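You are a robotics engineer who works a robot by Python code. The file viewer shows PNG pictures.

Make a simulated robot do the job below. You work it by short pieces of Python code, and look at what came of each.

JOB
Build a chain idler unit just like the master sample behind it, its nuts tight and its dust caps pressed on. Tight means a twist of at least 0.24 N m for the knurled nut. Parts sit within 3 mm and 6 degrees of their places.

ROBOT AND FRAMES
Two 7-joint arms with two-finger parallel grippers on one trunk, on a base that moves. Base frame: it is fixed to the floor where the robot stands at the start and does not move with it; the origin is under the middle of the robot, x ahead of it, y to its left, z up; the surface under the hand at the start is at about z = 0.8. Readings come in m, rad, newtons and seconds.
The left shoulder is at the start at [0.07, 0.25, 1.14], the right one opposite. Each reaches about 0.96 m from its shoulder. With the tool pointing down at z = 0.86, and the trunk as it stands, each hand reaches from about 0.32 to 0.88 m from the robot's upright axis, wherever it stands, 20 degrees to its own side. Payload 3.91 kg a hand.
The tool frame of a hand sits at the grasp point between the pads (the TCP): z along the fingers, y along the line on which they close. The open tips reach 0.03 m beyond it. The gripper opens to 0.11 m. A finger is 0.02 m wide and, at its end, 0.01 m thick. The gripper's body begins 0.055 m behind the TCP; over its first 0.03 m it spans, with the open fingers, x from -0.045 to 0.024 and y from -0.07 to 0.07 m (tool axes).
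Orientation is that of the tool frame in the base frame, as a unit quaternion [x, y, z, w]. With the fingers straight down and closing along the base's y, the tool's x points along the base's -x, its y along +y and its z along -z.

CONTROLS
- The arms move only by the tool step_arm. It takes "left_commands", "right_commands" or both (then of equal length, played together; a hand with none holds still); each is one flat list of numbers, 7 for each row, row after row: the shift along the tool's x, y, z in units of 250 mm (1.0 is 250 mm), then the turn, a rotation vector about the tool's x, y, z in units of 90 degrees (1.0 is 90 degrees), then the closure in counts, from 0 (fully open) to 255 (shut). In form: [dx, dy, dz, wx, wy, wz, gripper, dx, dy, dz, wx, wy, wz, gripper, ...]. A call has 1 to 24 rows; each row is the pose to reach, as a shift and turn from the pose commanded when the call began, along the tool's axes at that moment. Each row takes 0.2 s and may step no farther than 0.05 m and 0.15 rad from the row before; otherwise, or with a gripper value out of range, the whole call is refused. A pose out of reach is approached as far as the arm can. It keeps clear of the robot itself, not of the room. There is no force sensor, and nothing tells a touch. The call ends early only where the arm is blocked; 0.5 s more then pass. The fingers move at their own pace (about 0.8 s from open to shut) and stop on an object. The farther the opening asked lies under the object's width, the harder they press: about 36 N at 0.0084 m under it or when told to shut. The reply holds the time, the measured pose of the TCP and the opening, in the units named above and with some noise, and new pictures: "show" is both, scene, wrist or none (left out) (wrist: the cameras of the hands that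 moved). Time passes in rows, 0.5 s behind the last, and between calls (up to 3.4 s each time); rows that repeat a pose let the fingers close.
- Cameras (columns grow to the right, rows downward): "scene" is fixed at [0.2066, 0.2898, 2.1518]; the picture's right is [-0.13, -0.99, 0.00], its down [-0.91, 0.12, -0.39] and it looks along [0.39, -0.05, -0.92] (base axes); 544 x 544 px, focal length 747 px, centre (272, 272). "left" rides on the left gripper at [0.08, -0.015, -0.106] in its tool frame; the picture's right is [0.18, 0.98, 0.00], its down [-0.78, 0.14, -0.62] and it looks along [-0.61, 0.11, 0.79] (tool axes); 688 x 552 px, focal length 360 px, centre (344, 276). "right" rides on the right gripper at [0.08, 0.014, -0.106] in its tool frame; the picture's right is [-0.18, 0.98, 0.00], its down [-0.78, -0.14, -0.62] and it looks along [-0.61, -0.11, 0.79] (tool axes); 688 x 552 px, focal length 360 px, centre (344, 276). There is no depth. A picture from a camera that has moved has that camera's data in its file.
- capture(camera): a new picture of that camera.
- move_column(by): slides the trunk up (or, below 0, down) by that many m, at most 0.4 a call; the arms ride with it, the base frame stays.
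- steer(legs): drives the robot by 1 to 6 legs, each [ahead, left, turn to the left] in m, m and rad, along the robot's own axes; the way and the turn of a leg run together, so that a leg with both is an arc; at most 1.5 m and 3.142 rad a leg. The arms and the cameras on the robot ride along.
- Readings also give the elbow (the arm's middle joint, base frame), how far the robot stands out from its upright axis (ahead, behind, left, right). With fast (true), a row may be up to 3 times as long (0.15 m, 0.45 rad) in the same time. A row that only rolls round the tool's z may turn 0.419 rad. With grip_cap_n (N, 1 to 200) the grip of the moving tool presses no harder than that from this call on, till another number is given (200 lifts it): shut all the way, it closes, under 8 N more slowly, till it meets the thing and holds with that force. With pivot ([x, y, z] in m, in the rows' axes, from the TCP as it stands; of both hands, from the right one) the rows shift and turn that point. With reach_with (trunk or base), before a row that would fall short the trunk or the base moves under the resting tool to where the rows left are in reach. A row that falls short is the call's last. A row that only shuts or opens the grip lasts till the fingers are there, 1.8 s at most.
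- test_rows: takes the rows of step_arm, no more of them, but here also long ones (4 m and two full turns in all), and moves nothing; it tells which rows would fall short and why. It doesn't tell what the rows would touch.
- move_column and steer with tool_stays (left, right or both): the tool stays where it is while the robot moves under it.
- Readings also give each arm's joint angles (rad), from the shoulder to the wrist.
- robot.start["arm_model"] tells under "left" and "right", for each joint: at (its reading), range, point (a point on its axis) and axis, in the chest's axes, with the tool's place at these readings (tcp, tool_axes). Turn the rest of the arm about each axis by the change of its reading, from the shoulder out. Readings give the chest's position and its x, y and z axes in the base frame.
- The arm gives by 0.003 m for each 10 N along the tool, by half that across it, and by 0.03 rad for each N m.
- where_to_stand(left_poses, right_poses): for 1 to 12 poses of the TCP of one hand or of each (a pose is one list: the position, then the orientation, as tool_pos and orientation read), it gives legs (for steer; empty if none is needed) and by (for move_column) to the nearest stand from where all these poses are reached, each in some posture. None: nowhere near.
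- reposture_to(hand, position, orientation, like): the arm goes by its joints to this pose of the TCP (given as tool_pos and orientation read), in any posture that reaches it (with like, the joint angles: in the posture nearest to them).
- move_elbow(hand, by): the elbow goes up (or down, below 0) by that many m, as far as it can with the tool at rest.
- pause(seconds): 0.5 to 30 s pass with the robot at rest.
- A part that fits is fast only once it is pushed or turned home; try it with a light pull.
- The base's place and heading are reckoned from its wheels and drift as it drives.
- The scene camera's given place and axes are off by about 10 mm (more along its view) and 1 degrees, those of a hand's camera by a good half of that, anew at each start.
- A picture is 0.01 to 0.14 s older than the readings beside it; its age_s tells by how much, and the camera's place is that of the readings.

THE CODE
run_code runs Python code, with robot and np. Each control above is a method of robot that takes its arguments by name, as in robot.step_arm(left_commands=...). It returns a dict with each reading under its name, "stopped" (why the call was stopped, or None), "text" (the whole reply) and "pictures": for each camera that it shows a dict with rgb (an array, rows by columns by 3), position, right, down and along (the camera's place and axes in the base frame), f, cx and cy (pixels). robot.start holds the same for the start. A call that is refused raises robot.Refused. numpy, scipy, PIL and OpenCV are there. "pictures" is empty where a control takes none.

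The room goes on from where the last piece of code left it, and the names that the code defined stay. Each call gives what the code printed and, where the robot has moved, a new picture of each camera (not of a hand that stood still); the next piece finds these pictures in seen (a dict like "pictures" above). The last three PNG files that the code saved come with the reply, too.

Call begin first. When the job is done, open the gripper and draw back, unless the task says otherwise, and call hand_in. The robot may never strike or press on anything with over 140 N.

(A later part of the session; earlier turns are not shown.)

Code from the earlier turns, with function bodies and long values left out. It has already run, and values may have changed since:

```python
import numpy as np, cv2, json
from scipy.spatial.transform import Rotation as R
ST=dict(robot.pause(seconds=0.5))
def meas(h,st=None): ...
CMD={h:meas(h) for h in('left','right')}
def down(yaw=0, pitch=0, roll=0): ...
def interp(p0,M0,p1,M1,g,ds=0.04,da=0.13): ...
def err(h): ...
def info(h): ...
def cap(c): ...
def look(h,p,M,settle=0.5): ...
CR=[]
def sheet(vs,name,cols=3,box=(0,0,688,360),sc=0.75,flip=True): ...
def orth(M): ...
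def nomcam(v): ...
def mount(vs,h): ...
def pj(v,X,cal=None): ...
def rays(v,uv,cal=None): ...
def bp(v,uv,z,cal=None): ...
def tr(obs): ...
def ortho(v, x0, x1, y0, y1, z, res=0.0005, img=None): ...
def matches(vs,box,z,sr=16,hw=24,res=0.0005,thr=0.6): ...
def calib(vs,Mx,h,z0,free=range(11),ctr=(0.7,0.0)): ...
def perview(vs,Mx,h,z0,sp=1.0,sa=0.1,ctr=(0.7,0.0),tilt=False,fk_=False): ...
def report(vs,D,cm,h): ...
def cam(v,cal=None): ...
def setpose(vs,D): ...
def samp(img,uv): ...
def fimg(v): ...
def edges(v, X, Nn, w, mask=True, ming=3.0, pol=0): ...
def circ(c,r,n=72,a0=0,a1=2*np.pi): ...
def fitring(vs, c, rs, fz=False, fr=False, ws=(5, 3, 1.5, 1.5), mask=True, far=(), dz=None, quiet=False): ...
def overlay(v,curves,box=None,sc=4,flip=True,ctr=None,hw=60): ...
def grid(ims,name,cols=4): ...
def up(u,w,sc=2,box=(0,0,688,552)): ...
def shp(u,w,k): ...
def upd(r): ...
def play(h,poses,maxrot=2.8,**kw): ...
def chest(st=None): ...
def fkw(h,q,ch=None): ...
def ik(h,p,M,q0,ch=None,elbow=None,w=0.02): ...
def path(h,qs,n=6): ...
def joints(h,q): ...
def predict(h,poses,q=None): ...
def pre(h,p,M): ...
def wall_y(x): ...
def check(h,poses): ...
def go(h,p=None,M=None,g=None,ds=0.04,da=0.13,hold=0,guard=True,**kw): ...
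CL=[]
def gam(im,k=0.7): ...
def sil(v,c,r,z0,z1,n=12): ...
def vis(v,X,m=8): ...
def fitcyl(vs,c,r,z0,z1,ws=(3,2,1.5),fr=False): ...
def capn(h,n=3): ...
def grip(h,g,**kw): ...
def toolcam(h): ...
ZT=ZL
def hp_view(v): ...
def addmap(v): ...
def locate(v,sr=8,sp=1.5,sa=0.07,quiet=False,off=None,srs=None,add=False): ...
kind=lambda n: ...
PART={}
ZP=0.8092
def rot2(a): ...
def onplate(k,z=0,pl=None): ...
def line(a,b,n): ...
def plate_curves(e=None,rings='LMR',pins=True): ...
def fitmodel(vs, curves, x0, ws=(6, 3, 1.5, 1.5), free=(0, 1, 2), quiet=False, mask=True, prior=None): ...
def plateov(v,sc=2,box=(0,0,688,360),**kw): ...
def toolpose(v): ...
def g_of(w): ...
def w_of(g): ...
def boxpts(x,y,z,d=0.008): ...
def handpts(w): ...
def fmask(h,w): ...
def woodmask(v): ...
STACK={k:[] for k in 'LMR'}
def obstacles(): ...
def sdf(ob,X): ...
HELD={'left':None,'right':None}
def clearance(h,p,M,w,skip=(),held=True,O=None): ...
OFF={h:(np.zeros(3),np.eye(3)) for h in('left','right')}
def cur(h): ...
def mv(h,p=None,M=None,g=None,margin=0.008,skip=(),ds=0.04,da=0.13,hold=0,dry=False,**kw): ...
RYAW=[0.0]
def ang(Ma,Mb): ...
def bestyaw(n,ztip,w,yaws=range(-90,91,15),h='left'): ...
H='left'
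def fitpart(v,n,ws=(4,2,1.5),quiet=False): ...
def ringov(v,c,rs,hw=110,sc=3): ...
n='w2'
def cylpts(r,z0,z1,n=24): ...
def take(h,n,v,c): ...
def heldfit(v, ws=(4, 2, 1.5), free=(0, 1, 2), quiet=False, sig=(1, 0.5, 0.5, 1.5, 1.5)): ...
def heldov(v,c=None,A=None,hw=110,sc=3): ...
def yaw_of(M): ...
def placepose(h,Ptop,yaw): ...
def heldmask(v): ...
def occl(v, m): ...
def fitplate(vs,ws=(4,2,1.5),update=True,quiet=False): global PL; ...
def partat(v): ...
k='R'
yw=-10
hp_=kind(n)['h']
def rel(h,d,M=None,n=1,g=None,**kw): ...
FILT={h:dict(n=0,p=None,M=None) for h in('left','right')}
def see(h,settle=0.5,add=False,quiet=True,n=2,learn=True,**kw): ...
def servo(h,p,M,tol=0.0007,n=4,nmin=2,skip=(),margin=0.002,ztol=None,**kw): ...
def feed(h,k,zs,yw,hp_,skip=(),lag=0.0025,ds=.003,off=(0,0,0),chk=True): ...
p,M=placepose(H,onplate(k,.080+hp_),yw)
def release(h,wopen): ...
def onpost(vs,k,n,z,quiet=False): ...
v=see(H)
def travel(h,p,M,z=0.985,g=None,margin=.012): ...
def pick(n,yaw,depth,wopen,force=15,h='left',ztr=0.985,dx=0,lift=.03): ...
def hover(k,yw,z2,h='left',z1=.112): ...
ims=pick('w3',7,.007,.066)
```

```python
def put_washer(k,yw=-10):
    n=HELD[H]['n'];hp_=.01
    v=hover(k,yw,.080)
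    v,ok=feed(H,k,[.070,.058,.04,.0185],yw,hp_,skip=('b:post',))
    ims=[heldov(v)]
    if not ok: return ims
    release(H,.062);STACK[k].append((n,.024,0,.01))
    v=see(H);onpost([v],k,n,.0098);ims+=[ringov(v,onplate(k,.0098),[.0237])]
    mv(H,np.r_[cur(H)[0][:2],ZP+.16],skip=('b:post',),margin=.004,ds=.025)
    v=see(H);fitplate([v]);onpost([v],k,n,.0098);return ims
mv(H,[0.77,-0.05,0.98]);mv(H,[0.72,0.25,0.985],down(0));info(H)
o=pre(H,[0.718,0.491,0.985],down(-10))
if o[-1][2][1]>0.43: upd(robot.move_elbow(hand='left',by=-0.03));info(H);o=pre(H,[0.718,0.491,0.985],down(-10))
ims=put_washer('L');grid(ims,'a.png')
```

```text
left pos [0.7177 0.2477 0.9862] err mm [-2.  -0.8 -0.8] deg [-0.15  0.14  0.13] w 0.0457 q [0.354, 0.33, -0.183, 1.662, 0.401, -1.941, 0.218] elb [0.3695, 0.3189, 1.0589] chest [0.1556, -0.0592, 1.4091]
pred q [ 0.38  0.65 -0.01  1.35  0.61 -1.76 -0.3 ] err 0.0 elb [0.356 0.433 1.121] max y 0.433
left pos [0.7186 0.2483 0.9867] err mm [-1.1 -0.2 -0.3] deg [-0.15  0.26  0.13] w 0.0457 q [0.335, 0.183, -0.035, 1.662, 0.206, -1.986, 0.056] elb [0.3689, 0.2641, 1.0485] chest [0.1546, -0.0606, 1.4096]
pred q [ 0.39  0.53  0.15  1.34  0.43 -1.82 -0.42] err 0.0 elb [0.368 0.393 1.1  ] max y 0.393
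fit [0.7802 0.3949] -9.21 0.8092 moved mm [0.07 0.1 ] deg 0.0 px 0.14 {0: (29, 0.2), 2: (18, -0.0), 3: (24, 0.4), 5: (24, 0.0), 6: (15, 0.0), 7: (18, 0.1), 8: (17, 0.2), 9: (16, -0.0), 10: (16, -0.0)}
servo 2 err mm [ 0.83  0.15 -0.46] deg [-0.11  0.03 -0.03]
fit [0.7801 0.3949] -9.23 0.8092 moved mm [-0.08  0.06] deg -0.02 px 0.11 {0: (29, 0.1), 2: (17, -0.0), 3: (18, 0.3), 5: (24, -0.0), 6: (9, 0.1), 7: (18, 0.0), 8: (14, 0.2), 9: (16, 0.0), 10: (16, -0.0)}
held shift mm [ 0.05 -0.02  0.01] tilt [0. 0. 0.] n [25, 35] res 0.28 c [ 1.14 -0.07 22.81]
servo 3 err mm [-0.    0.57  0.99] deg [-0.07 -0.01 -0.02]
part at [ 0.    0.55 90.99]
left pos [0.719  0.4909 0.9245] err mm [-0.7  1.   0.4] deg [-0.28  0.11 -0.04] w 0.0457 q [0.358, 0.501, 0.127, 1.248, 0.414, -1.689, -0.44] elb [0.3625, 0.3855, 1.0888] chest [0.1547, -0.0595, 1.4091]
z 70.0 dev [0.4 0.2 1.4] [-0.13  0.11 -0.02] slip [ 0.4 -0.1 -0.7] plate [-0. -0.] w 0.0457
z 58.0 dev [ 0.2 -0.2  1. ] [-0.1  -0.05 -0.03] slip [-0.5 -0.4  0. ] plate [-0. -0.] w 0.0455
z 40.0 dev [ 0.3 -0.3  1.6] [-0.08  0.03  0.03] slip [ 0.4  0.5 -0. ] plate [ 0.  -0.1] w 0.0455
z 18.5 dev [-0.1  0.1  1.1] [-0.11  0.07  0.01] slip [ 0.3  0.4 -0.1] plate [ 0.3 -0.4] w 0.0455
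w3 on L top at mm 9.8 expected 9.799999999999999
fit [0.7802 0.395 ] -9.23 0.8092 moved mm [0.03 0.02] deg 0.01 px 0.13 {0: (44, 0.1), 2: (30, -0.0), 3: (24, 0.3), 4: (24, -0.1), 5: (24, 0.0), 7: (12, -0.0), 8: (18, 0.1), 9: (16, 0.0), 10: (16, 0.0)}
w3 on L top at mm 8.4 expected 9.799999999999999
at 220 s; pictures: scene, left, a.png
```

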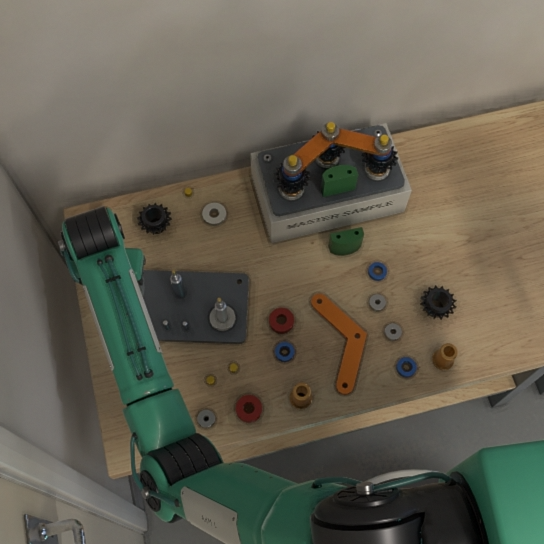

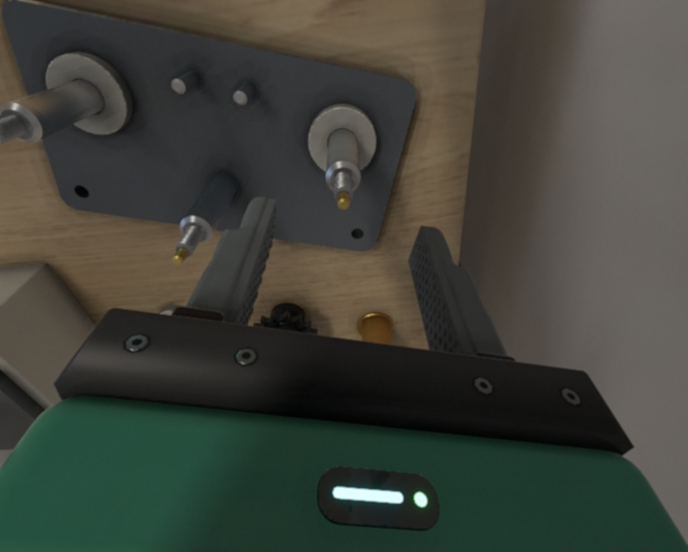

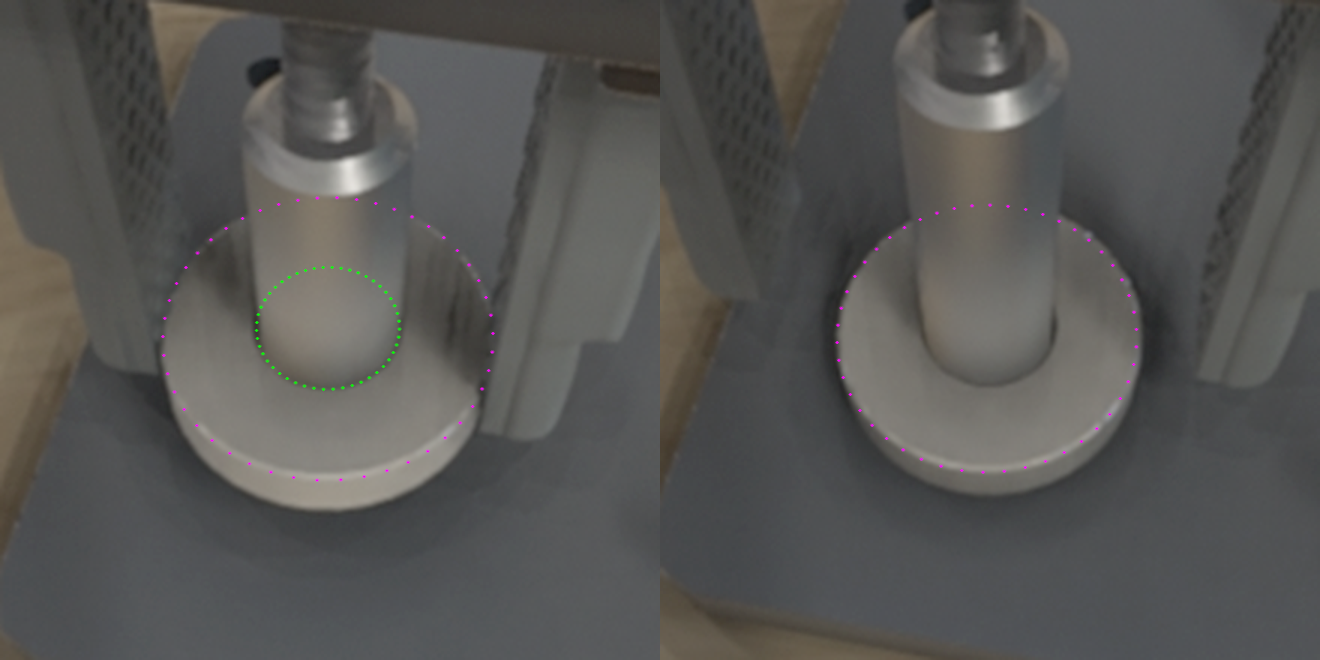

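```python
mv(H,[0.70,0.38,0.98]);mv(H,[0.64,0.24,0.975],down(0));info(H)
pre(H,[0.524,0.197,0.92],down(0));pre(H,[0.524,0.197,0.855],down(0))
bestyaw('bush3',ZT+.028,.05,range(-30,61,30))
```

```text
left pos [0.639  0.24   0.9782] err mm [-1.6  2.1  1.3] deg [-0.2   0.03 -0.21] w 0.0627 q [0.141, 0.23, -0.052, 1.899, 0.265, -2.012, 0.133] elb [0.2953, 0.2828, 1.0263] chest [0.1544, -0.0597, 1.4106]
pred q [-0.17  0.19 -0.12  2.07  0.18 -1.87  0.2 ] err 0.0 elb [0.171 0.265 1.021] max y 0.275
pred q [-0.2   0.18 -0.13  1.91  0.15 -1.69  0.18] err 0.0 elb [0.16  0.261 1.022] max y 0.275
-30 [(0.0386, 'f:linklC7'), (0.0394, 'f:red2'), (0.048, 'f:blue3')]
0 [(0.0349, 'f:linklC7'), (0.0369, 'f:red2'), (0.0412, 'f:linklC6')]
30 [(0.0347, 'f:linklC7'), (0.0367, 'f:red2'), (0.0412, 'f:linklC6')]
60 [(0.0445, 'f:linklC7'), (0.0449, 'f:blue3'), (0.0478, 'f:linklC6')]
at 223 s; pictures: scene, left
```

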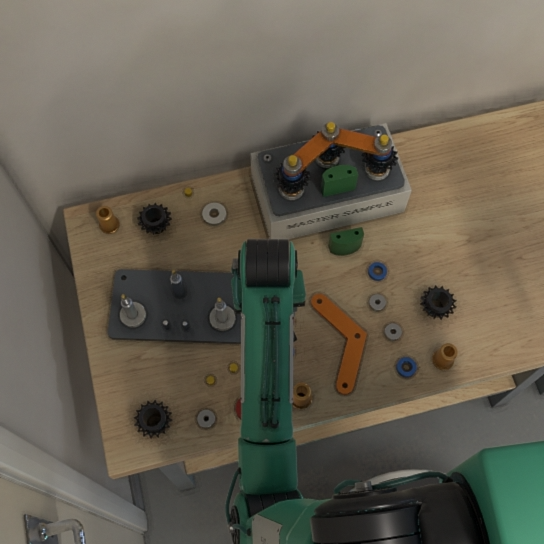

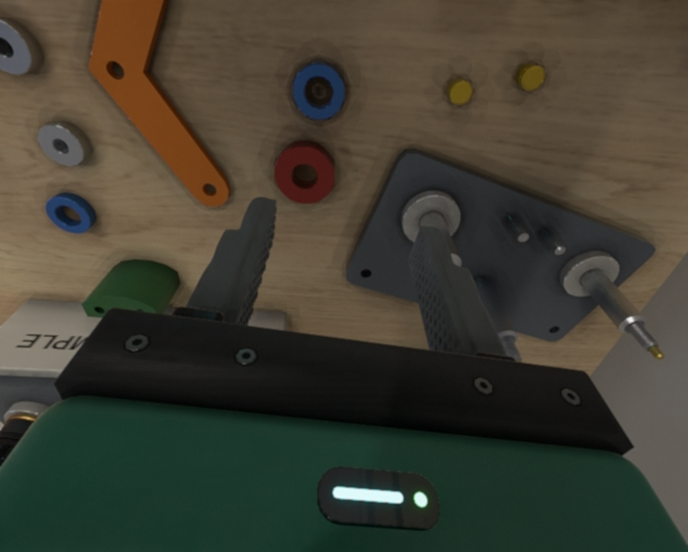

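```python
def column(by):
    a={h:meas(h)[0] for h in('left','right')}
    upd(robot.move_column(by=by,tool_stays='both'))
    for h in a: print(h,'tool moved',((meas(h)[0]-a[h])*1000).round(1));FILT[h]['p']=None
    info('left')
column(0.06)
v=see(H);print(v['dev'])
mv(H,[0.56,0.21,0.94])
ims=pick('bush3',0,.025,.052,ztr=.93,lift=.04);grid(ims,'a.png')
```

```text
left tool moved [-0.5 -0.6 -0.4]
right tool moved [-0.7 -0.1 -0.9]
left pos [0.6385 0.2394 0.9778] err mm [-2.1  1.5  0.9] deg [-0.09 -0.09 -0.21] w 0.0627 q [0.093, 0.229, -0.077, 1.785, 0.246, -1.848, 0.124] elb [0.2763, 0.282, 1.0847] chest [0.154, -0.0602, 1.47]
(array([-0.0016,  0.    ,  0.0015]), array([-0.132 , -0.2579, -0.0674]))
clear [(0.0341, 'f:linklC7'), (0.036, 'f:red2'), (0.0404, 'f:linklC6')]
fit [0.5242 0.1973] 0.0 0.85034 moved mm [-0.05  0.06] deg 0.0 px 0.18 {0: (60, 0.2), 1: (72, 0.2)}
servo 4 err mm [-0.57 -0.6   0.67] deg [-0.01  0.01  0.03]
fit [0.5242 0.1968] 0.0 0.85034 moved mm [-0.03 -0.46] deg 0.0 px 0.15 {0: (42, -0.0), 1: (66, 0.1)}
w 0.0299 in tool [-0.42  0.07  5.53] tilt [-0.2  0.1]
held shift mm [-0.33  0.04  0.44] tilt [0. 0. 0.] n [42, 66] res 0.19 c [-0.75  0.11  5.96]
left pos [0.5215 0.1953 0.8974] err mm [-5.4  1.1  1.5] deg [-0.   -0.09  0.  ] w 0.0299 q [-0.216, 0.19, -0.145, 1.888, 0.15, -1.639, 0.194] elb [0.1554, 0.265, 1.0848] chest [0.154, -0.0599, 1.4688]
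at 239 s; pictures: scene, left, a.png
```

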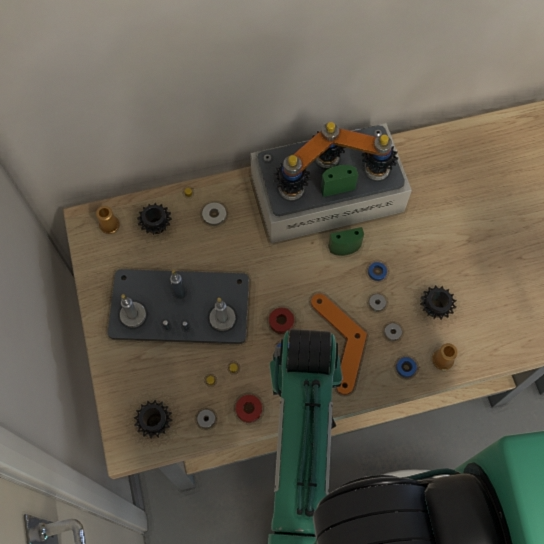

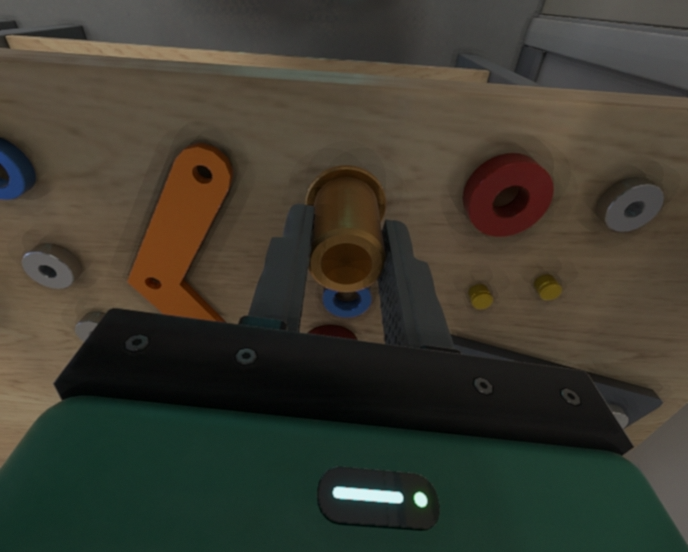

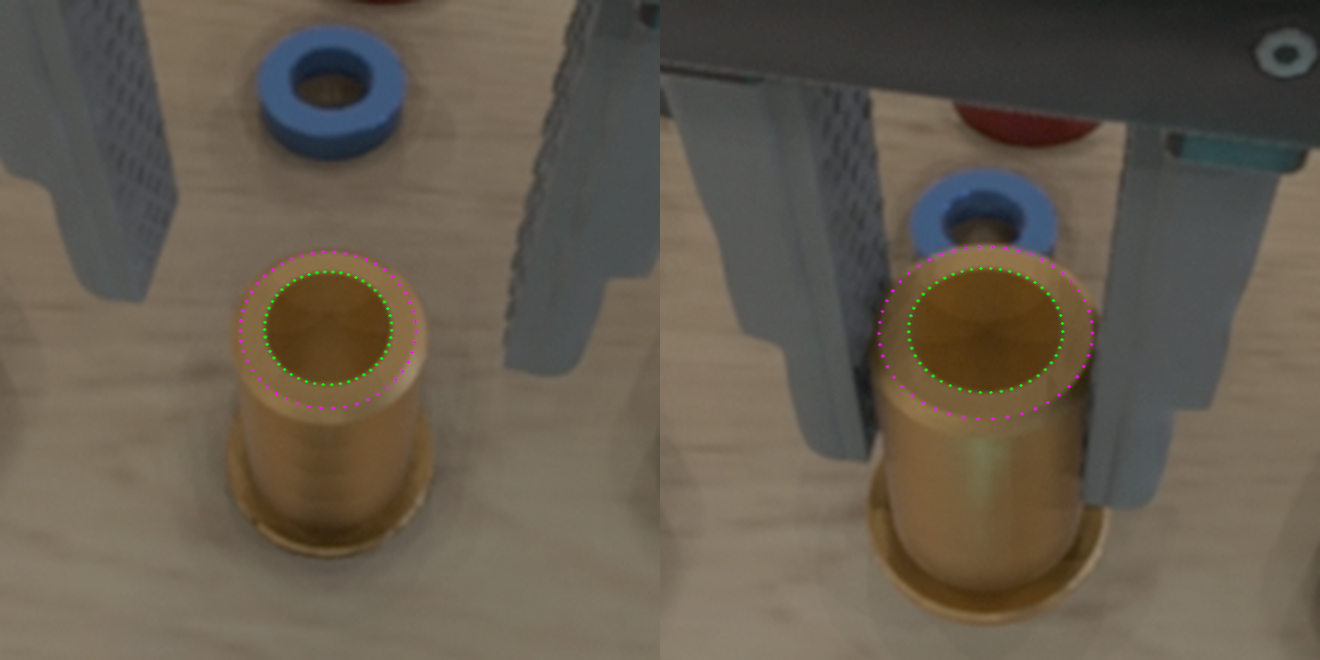

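```python
x=fitring([CR[8],CR[7]],np.r_[PART['bush2'][:2],ZT+.003],[.02],fz=True,ws=(5,3,2),far=(-1,))
x=fitring([CL[7],CL[8]],np.r_[PART['bush3'][:2],ZT+.003],[.02],fz=True,ws=(5,3,2),far=(-1,))
def bushcurves(): return [(circ([0,0,0],.0141,72),0),(circ([0,0,0],.0102,72),0),(circ([0,0,-.0496],.0199,120),-1)]
HELD[H]['curves']=bushcurves()
mv(H,[0.60,0.24,0.96]);v=see(H);c2,A2=heldfit(v,free=(0,1,2,3,4),sig=(1,.5,.2,2,2));ims=[heldov(v)]
k='R';yw=-10;v=hover(k,yw,.080);c2,A2=heldfit(v,free=(0,1,2,3,4),sig=(1,.5,.2,2,2));ims+=[heldov(v)];grid(ims,'a.png')
```

```text
c [ 0.5635 -0.0761  0.8003] h mm 3.0 dia mm [39.99] n 52 med px 0.19
c [0.5249 0.1971 0.8003] h mm 3.0 dia mm [40.1] n 68 med px 0.39
held shift mm [-0.23  0.01  0.17] tilt [-0.37 -0.54  0.  ] n [40, 67, 53] res 0.27 c [-0.65  0.08  5.7 ]
fit [0.7801 0.3947] -9.31 0.8092 moved mm [-0.08 -0.26] deg -0.08 px 0.19 {0: (24, 0.1), 2: (27, -0.1), 3: (30, -0.5), 4: (24, 0.3), 6: (18, 0.0), 7: (16, 0.0), 9: (16, 0.1), 10: (16, 0.1)}
servo 3 err mm [ 0.16 -0.4   0.23] deg [ 0.08  0.04 -0.18]
fit [0.7802 0.3947] -9.24 0.8092 moved mm [0.08 0.01] deg 0.06 px 0.13 {0: (20, -0.0), 2: (23, 0.1), 3: (30, -0.1), 4: (24, 0.2), 6: (18, 0.1), 7: (13, 0.0), 9: (16, 0.0), 10: (16, 0.1)}
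held shift mm [-0.87  0.13  1.1 ] tilt [0. 0. 0.] n [43, 67, 53] res 0.31 c [-1.29  0.2   6.62]
servo 4 err mm [ 0.22  0.13 -0.14] deg [ 0.05  0.14 -0.19]
part at [  0.21   0.13 132.46]
left pos [0.6907 0.3226 0.9483] err mm [-2.8  3.   0.5] deg [ 0.03  0.19 -0.12] w 0.0299 q [0.211, 0.361, -0.07, 1.52, 0.368, -1.705, -0.133] elb [0.3205, 0.3321, 1.1069] chest [0.1542, -0.0577, 1.4698]
held shift mm [-0.3  -0.01  0.28] tilt [-0.32 -0.59  0.  ] n [43, 69, 52] res 0.3 c [-0.72  0.06  5.81]
at 252 s; pictures: scene, left, a.png
```

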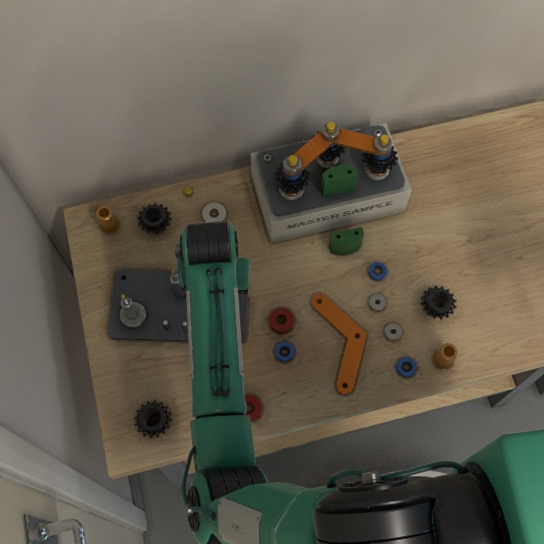

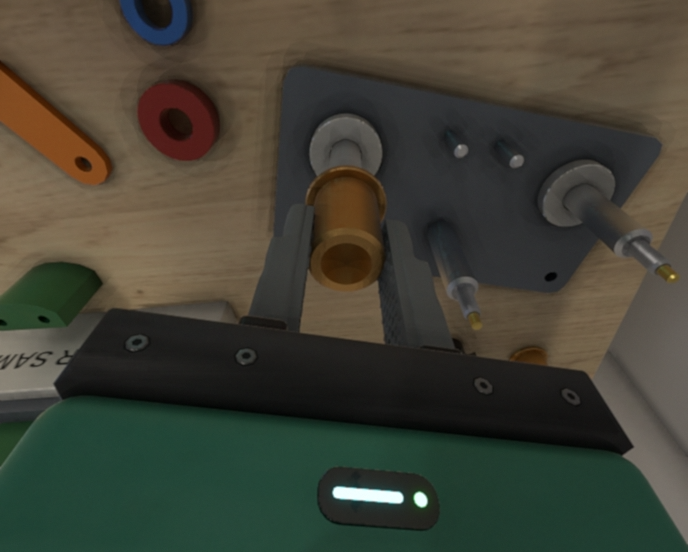

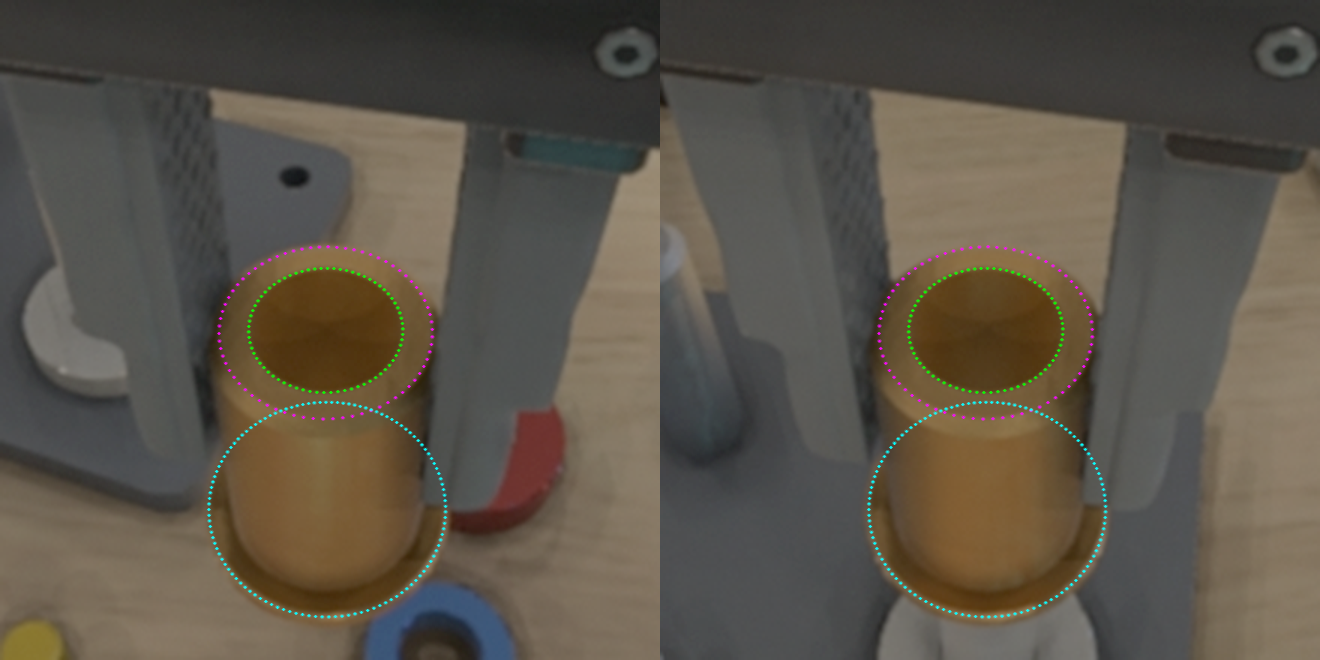

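```python
def bushcurves(): return [(circ([0,0,0],.0141,72),0),(circ([0,0,0],.0102,72),0),(circ([0,0,-.0518],.0199,120),-1)]
HELD[H]['curves']=bushcurves();hp_=.0528
v,ok=feed(H,k,[.072,.066,.056,.04,.025,.0105],yw,hp_,skip=('b:post'+k,))
grid([heldov(v)],'a.png')
```

```text
z 72.0 dev [ 0.5  0.4 -1.1] [-0.05  0.11 -0.2 ] slip [-1.3  0.2  1.4] plate [-0.  0.] w 0.0297
z 66.0 dev [ 0.5  0.4 -0.6] [-0.03  0.12 -0.2 ] slip [-1.5  0.2  1.5] plate [-0.  0.] w 0.0295
RESISTS
at 254 s; pictures: scene, left, a.png
```

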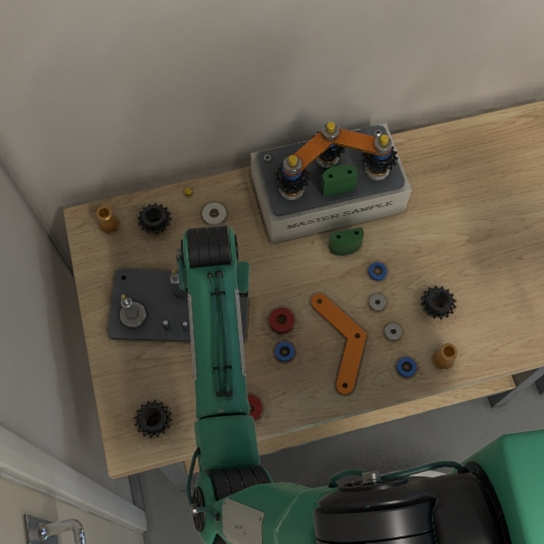

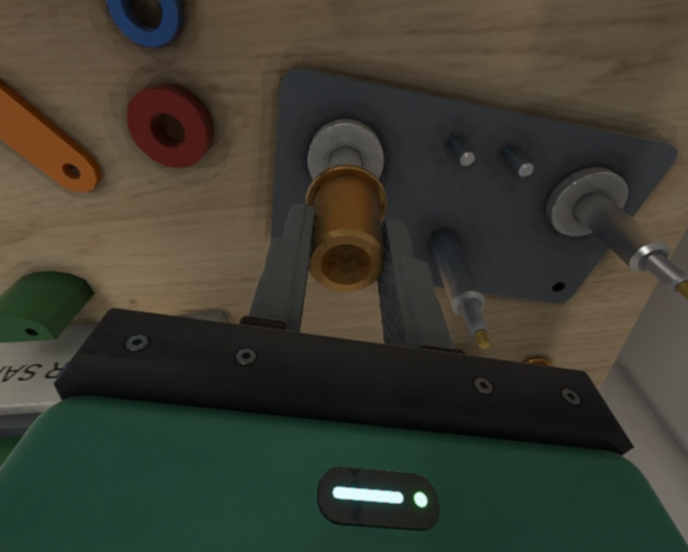

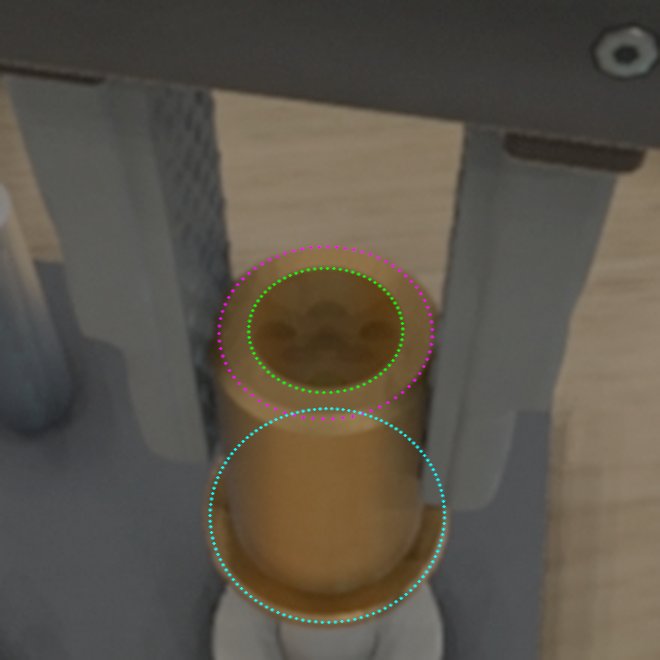

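```python
def feed(h,k,zs,yw,hp_,skip=(),lag=0.0028,ds=.003,off=(0,0,0),chk=True):
    for z in zs:
        p,M=placepose(h,onplate(k,z+hp_)+off,yw);mv(h,p,M,ds=ds,skip=('h:',)+tuple(skip),margin=.001)
        v=see(h,learn=False);c,A=heldfit(v,quiet=True,free=(1,2),sig=(1,1,3,1,1)) if chk else (HELD[h]['c'],0);pl=fitplate([v],update=False,quiet=True)
        print('z',round(z*1000,1),'dev',(v['dev'][0]*1000).round(1),v['dev'][1].round(2),'slip',((c-HELD[h]['c'])*1000).round(1),'plate',((onplate(k,pl=pl)-onplate(k))[:2]*1000).round(1),'w',v['w'])
        if v['dev'][0][2]>lag or np.linalg.norm(c-HELD[h]['c'])>.002: print('RESISTS');return v,False
    return v,True
v,ok=feed(H,k,[.056,.04,.025,.0105],yw,hp_,skip=('b:post'+k,))
ims=[heldov(v)]
def finish(k,n,ztop,wopen,shapes):
    release(H,wopen);STACK[k]+=shapes
    v=see(H,learn=False);onpost([v],k,n,ztop);ims=[ringov(v,onplate(k,ztop),kind(n)['rs'])]
    mv(H,np.r_[cur(H)[0][:2],ZP+.165],skip=('b:post'+k,'f:st'+k),margin=.003,ds=.025)
    v=see(H);fitplate([v]);onpost([v],k,n,ztop);return ims
if ok: ims+=finish(k,'bush3',.0628,.048,[('bush',.016,.01,.063),('fl',.02,.01,.014)])
grid(ims,'a.png')
```

```text
z 56.0 dev [0.3 0.3 0.5] [-0.1  -0.01 -0.19] slip [ 0.   0.1 -0.3] plate [0. 0.] w 0.0294
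z 40.0 dev [0.3 0.4 0.9] [-0.18  0.14 -0.22] slip [ 0.  -0.1 -0.9] plate [-0.  0.] w 0.0294
z 25.0 dev [0.1 0.4 0.4] [-0.14  0.26 -0.22] slip [ 0.  -0.2 -0.5] plate [-0.1  0.1] w 0.0292
z 10.5 dev [0.1 0.3 0.5] [ 0.03  0.24 -0.18] slip [ 0.  -0.3 -0.6] plate [0.  0.1] w 0.0292
bush3 on R top at mm 63.9 expected 62.8
fit [0.7801 0.3948] -9.23 0.8092 moved mm [-0.01  0.06] deg 0.01 px 0.17 {0: (40, 0.0), 2: (24, 0.1), 3: (23, -0.3), 4: (24, 0.1), 5: (16, -0.1), 6: (18, 0.2), 7: (7, 0.0), 9: (16, 0.0), 10: (16, 0.2)}
bush3 on R top at mm 64.3 expected 62.8
at 265 s; pictures: scene, left, a.png
```

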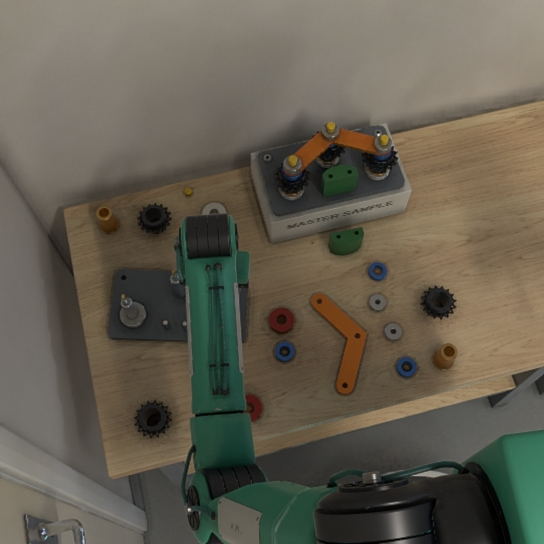

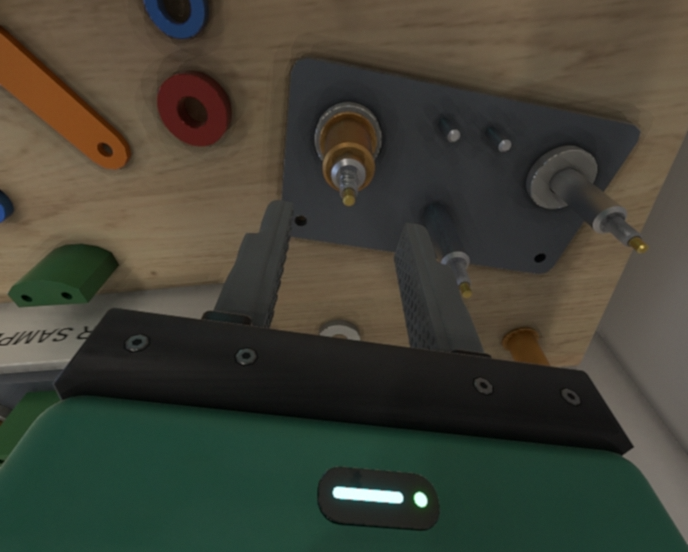

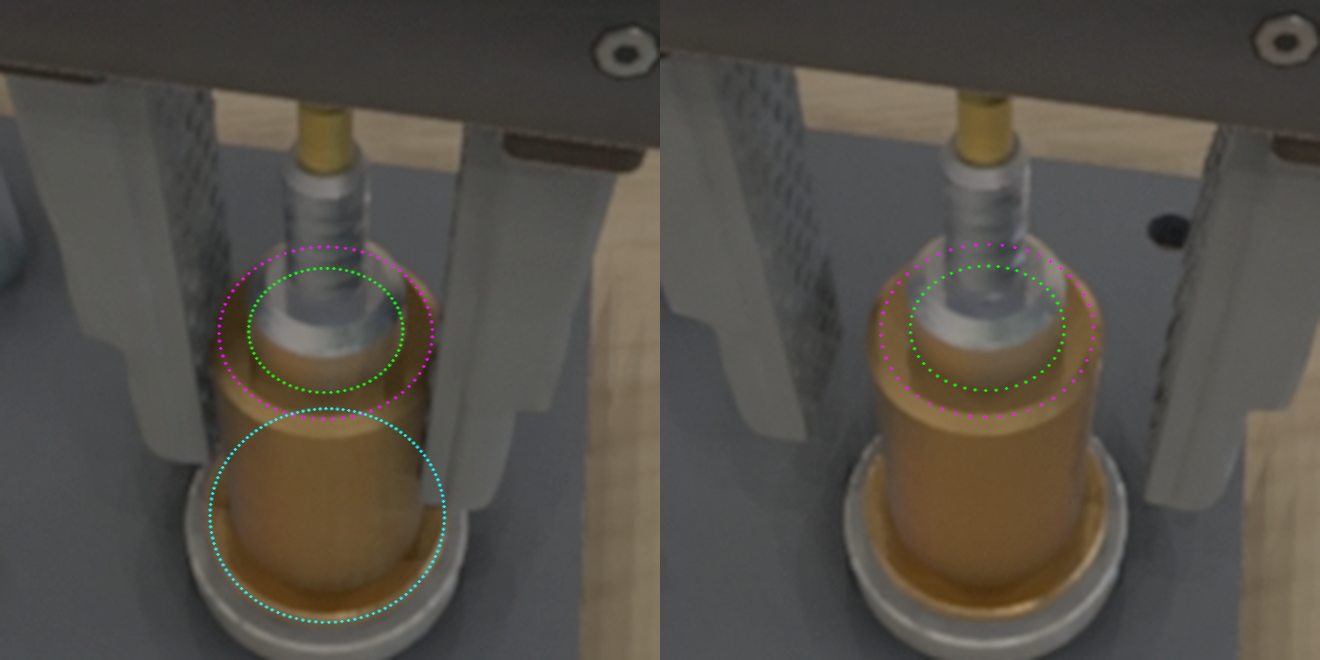

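```python
mv(H,[0.66,0.15,0.97],down(-10));o=pre(H,[0.564,-0.076,0.855],down(-10))
mv(H,[0.60,-0.02,0.95])
ims=pick('bush2',-10,.025,.052,ztr=.94,lift=.04);HELD[H]['curves']=bushcurves();grid(ims,'a.png')
```

```text
pred q [ 0.04 -0.14 -0.56  1.42 -0.09 -1.54  0.39] err 0.0 elb [0.254 0.124 1.078] max y 0.227
clear [(0.0233, 'f:blue2'), (0.0535, 'f:nut2'), (0.0581, 'f:spr2')]
fit [ 0.5637 -0.0757] 0.0 0.85019 moved mm [ 0.03 -0.02] deg 0.0 px 0.2 {0: (65, 0.0), 1: (72, 0.2)}
servo 4 err mm [ 0.8  -0.82  0.5 ] deg [0.3  0.12 0.26]
fit [ 0.5636 -0.0768] 0.0 0.85019 moved mm [-0.12 -1.04] deg 0.0 px 0.18 {0: (44, 0.1), 1: (67, 0.1)}
w 0.0308 in tool [0.81 0.07 5.62] tilt [0.17 0.18]
held shift mm [-0.19  0.02  0.24] tilt [0. 0. 0.] n [46, 67] res 0.19 c [0.62 0.09 5.86]
left pos [ 0.5619 -0.0774  0.8973] err mm [-4.5  2.   1.1] deg [0.09 0.14 0.23] w 0.0308 q [0.038, -0.133, -0.581, 1.552, -0.093, -1.658, 0.41] elb [0.253, 0.1266, 1.0764] chest [0.1541, -0.0613, 1.47]
at 280 s; pictures: scene, left, a.png
```

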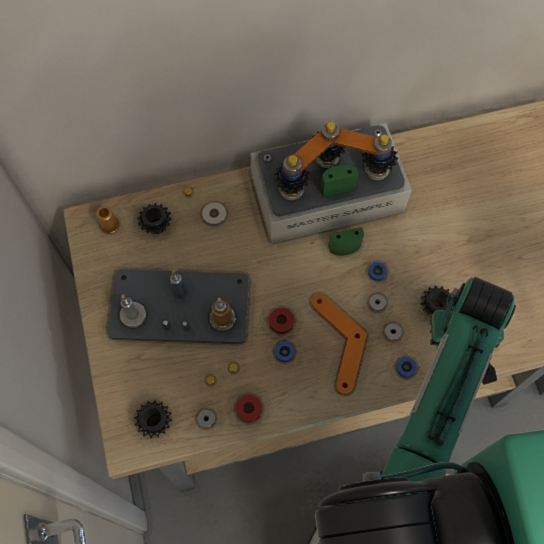

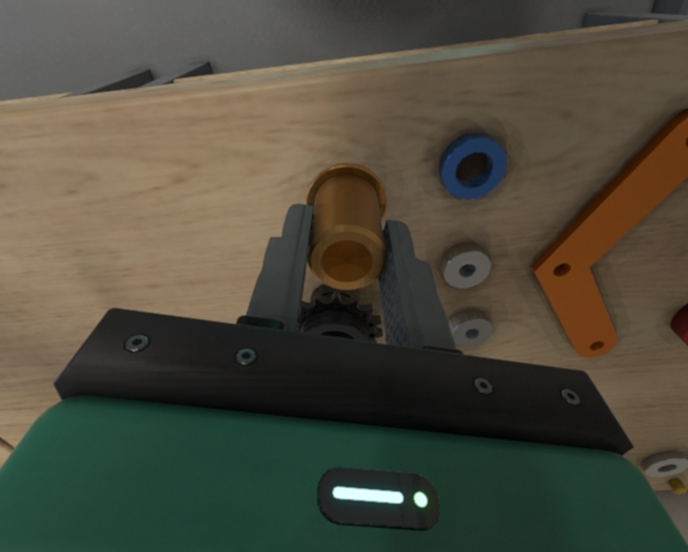

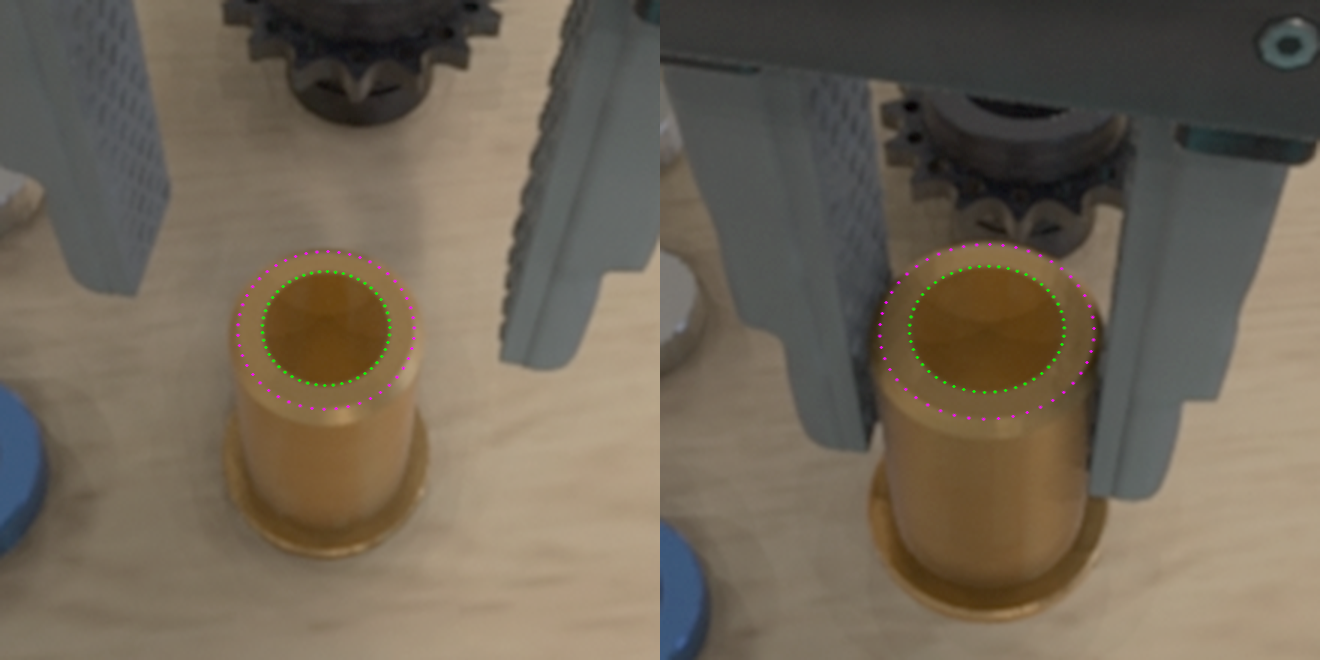

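```python
def square(h=H):
    Hd=HELD[h];a=Hd['A'][:,2];b=np.array([a[0],0,a[2]]);b/=np.linalg.norm(b);Hd['A']=R.from_rotvec(np.cross(a,b)).as_matrix()@Hd['A']
def elbow_ok(p,M,lim=0.43):
    for i in range(3):
        o=predict(H,interp(*CMD[H],np.array(p,float),M,0));ey=max(a[2][1] for a in o)
        if ey<=lim: return
        z0=ST['left_elbow'][2];upd(robot.move_elbow(hand='left',by=-0.012));print('elbow down',ey.round(3),ST['left_elbow'])
def put_bush(k,yw=-10):
    n=HELD[H]['n'];hp_=.0528;square();HELD[H]['curves']=bushcurves()
    v=hover(k,yw,.080)
    v,ok=feed(H,k,[.070,.056,.035,.0105],yw,hp_,skip=('b:post'+k,));ims=[heldov(v)]
    if ok: ims+=finish(k,n,.0628,.048,[('bush',.016,.01,.063),('fl',.02,.01,.014)])
    return ims
mv(H,[0.58,-0.05,0.96]);mv(H,[0.68,0.22,1.0]);elbow_ok([0.718,0.491,1.0],down(-10))
grid(put_bush('L'),'a.png')
```

```text
fit [0.7801 0.395 ] -9.24 0.8092 moved mm [-0.04  0.27] deg -0.01 px 0.11 {0: (33, 0.1), 2: (20, 0.1), 3: (19, 0.2), 5: (24, 0.0), 7: (17, 0.0), 9: (16, 0.1), 10: (16, 0.0)}
servo 4 err mm [-0.32 -0.99 -0.19] deg [-0.13 -0.14  0.06]
fit [0.7801 0.3949] -9.21 0.8092 moved mm [-0.02 -0.12] deg 0.03 px 0.15 {0: (33, 0.1), 2: (21, 0.1), 3: (18, 0.4), 5: (24, -0.0), 7: (18, 0.0), 9: (16, 0.1), 10: (16, -0.1)}
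held shift mm [-0.13  0.02  0.19] tilt [0. 0. 0.] n [47, 67, 50] res 0.3 c [0.67 0.09 5.82]
servo 3 err mm [-0.18  0.35 -0.21] deg [-0.14 -0.08  0.07]
part at [ -0.17   0.33 132.39]
left pos [0.7187 0.4909 0.9477] err mm [-2.   4.3 -0.1] deg [-0.47 -0.34  0.15] w 0.0308 q [0.353, 0.527, 0.045, 1.162, 0.475, -1.583, -0.414] elb [0.362, 0.3911, 1.154] chest [0.1553, -0.0589, 1.4713]
z 70.0 dev [-0.5 -1.   1.7] [ 0.43 -0.06  0.09] slip [ 0. -0.  0.] plate [-0.1  0.1] w 0.0308
z 56.0 dev [-1.1 -0.6 -0.6] [0.45 0.28 0.1 ] slip [0.  0.  0.4] plate [0.1 0. ] w 0.0305
z 35.0 dev [-0.6 -0.6  0.6] [0.35 0.2  0.09] slip [ 0.  -0.1 -0.3] plate [ 0.1 -0. ] w 0.0302
z 10.5 dev [-1.1 -0.3 -0.2] [0.43 0.52 0.09] slip [ 0.  -0.5 -2.9] plate [0.  0.1] w 0.0294
RESISTS
at 303 s; pictures: scene, left, a.png
```

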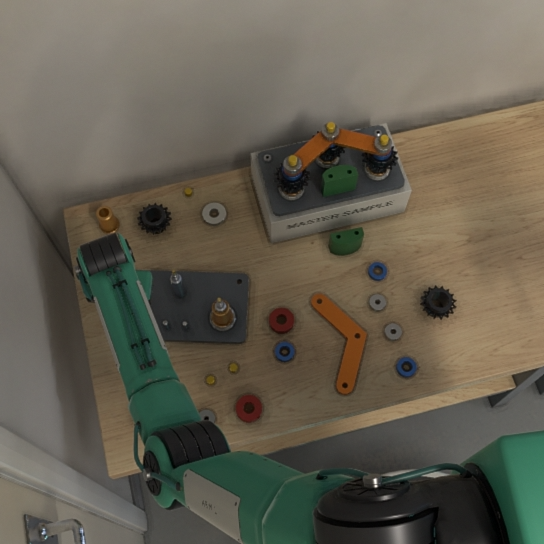

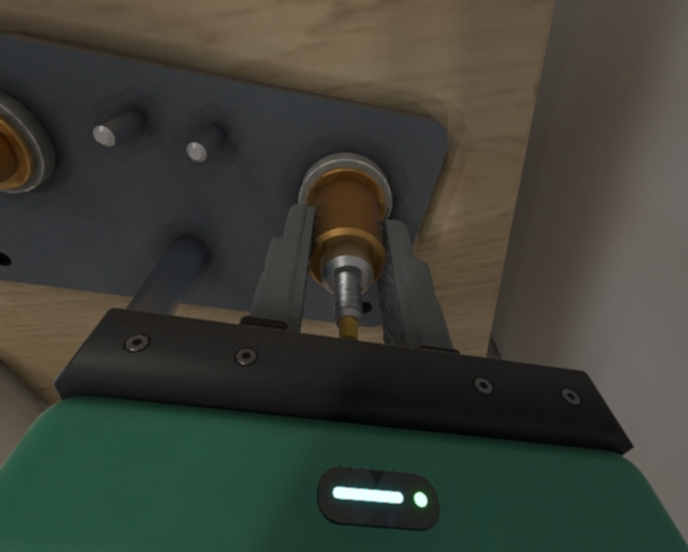

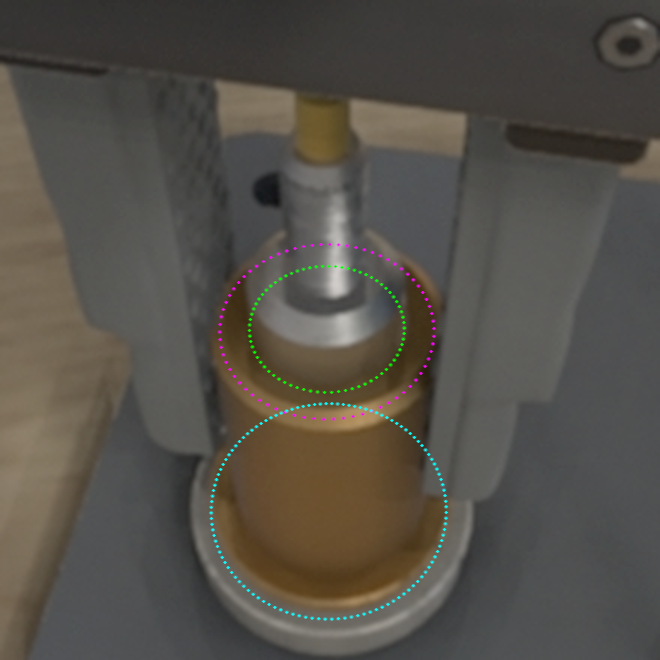

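```python
ims=finish('L','bush2',.0628,.048,[('bush',.016,.01,.063),('fl',.02,.01,.014)])
mv(H,[0.64,0.42,0.97],down(0,25));v=see(H)
for k in 'LR':
    fitring([v],onplate(k,.0628),[.0141],ws=(3,2),fr=True,fz=True,far=(-1,));onpost([v],k,'bush2',.0628)
    ims.append(gam(overlay(v,[circ(onplate(k,z),r,40)[0] for z,r in((.0628,.0141),(.0108,.0199),(.0098,.0237),(0,.0237))],ctr=onplate(k,.04),hw=82,sc=4)))
grid(ims,'a.png',3)
```

```text
bush2 on L top at mm 64.2 expected 62.8
fit [0.7801 0.395 ] -9.24 0.8092 moved mm [-0.02  0.1 ] deg -0.03 px 0.12 {0: (42, 0.0), 2: (30, 0.0), 3: (18, 0.5), 4: (24, -0.1), 5: (24, -0.0), 7: (18, -0.0), 9: (16, 0.1), 10: (16, -0.1)}
bush2 on L top at mm 66.7 expected 62.8
c [0.7188 0.4912 0.872 ] h mm 74.71 dia mm [28.2] n 38 med px 0.08
bush2 on L top at mm 63.5 expected 62.8
c [0.6912 0.3232 0.872 ] h mm 74.71 dia mm [28.2] n 31 med px 0.18
bush2 on R top at mm 63.7 expected 62.8
at 309 s; pictures: scene, left, a.png
```

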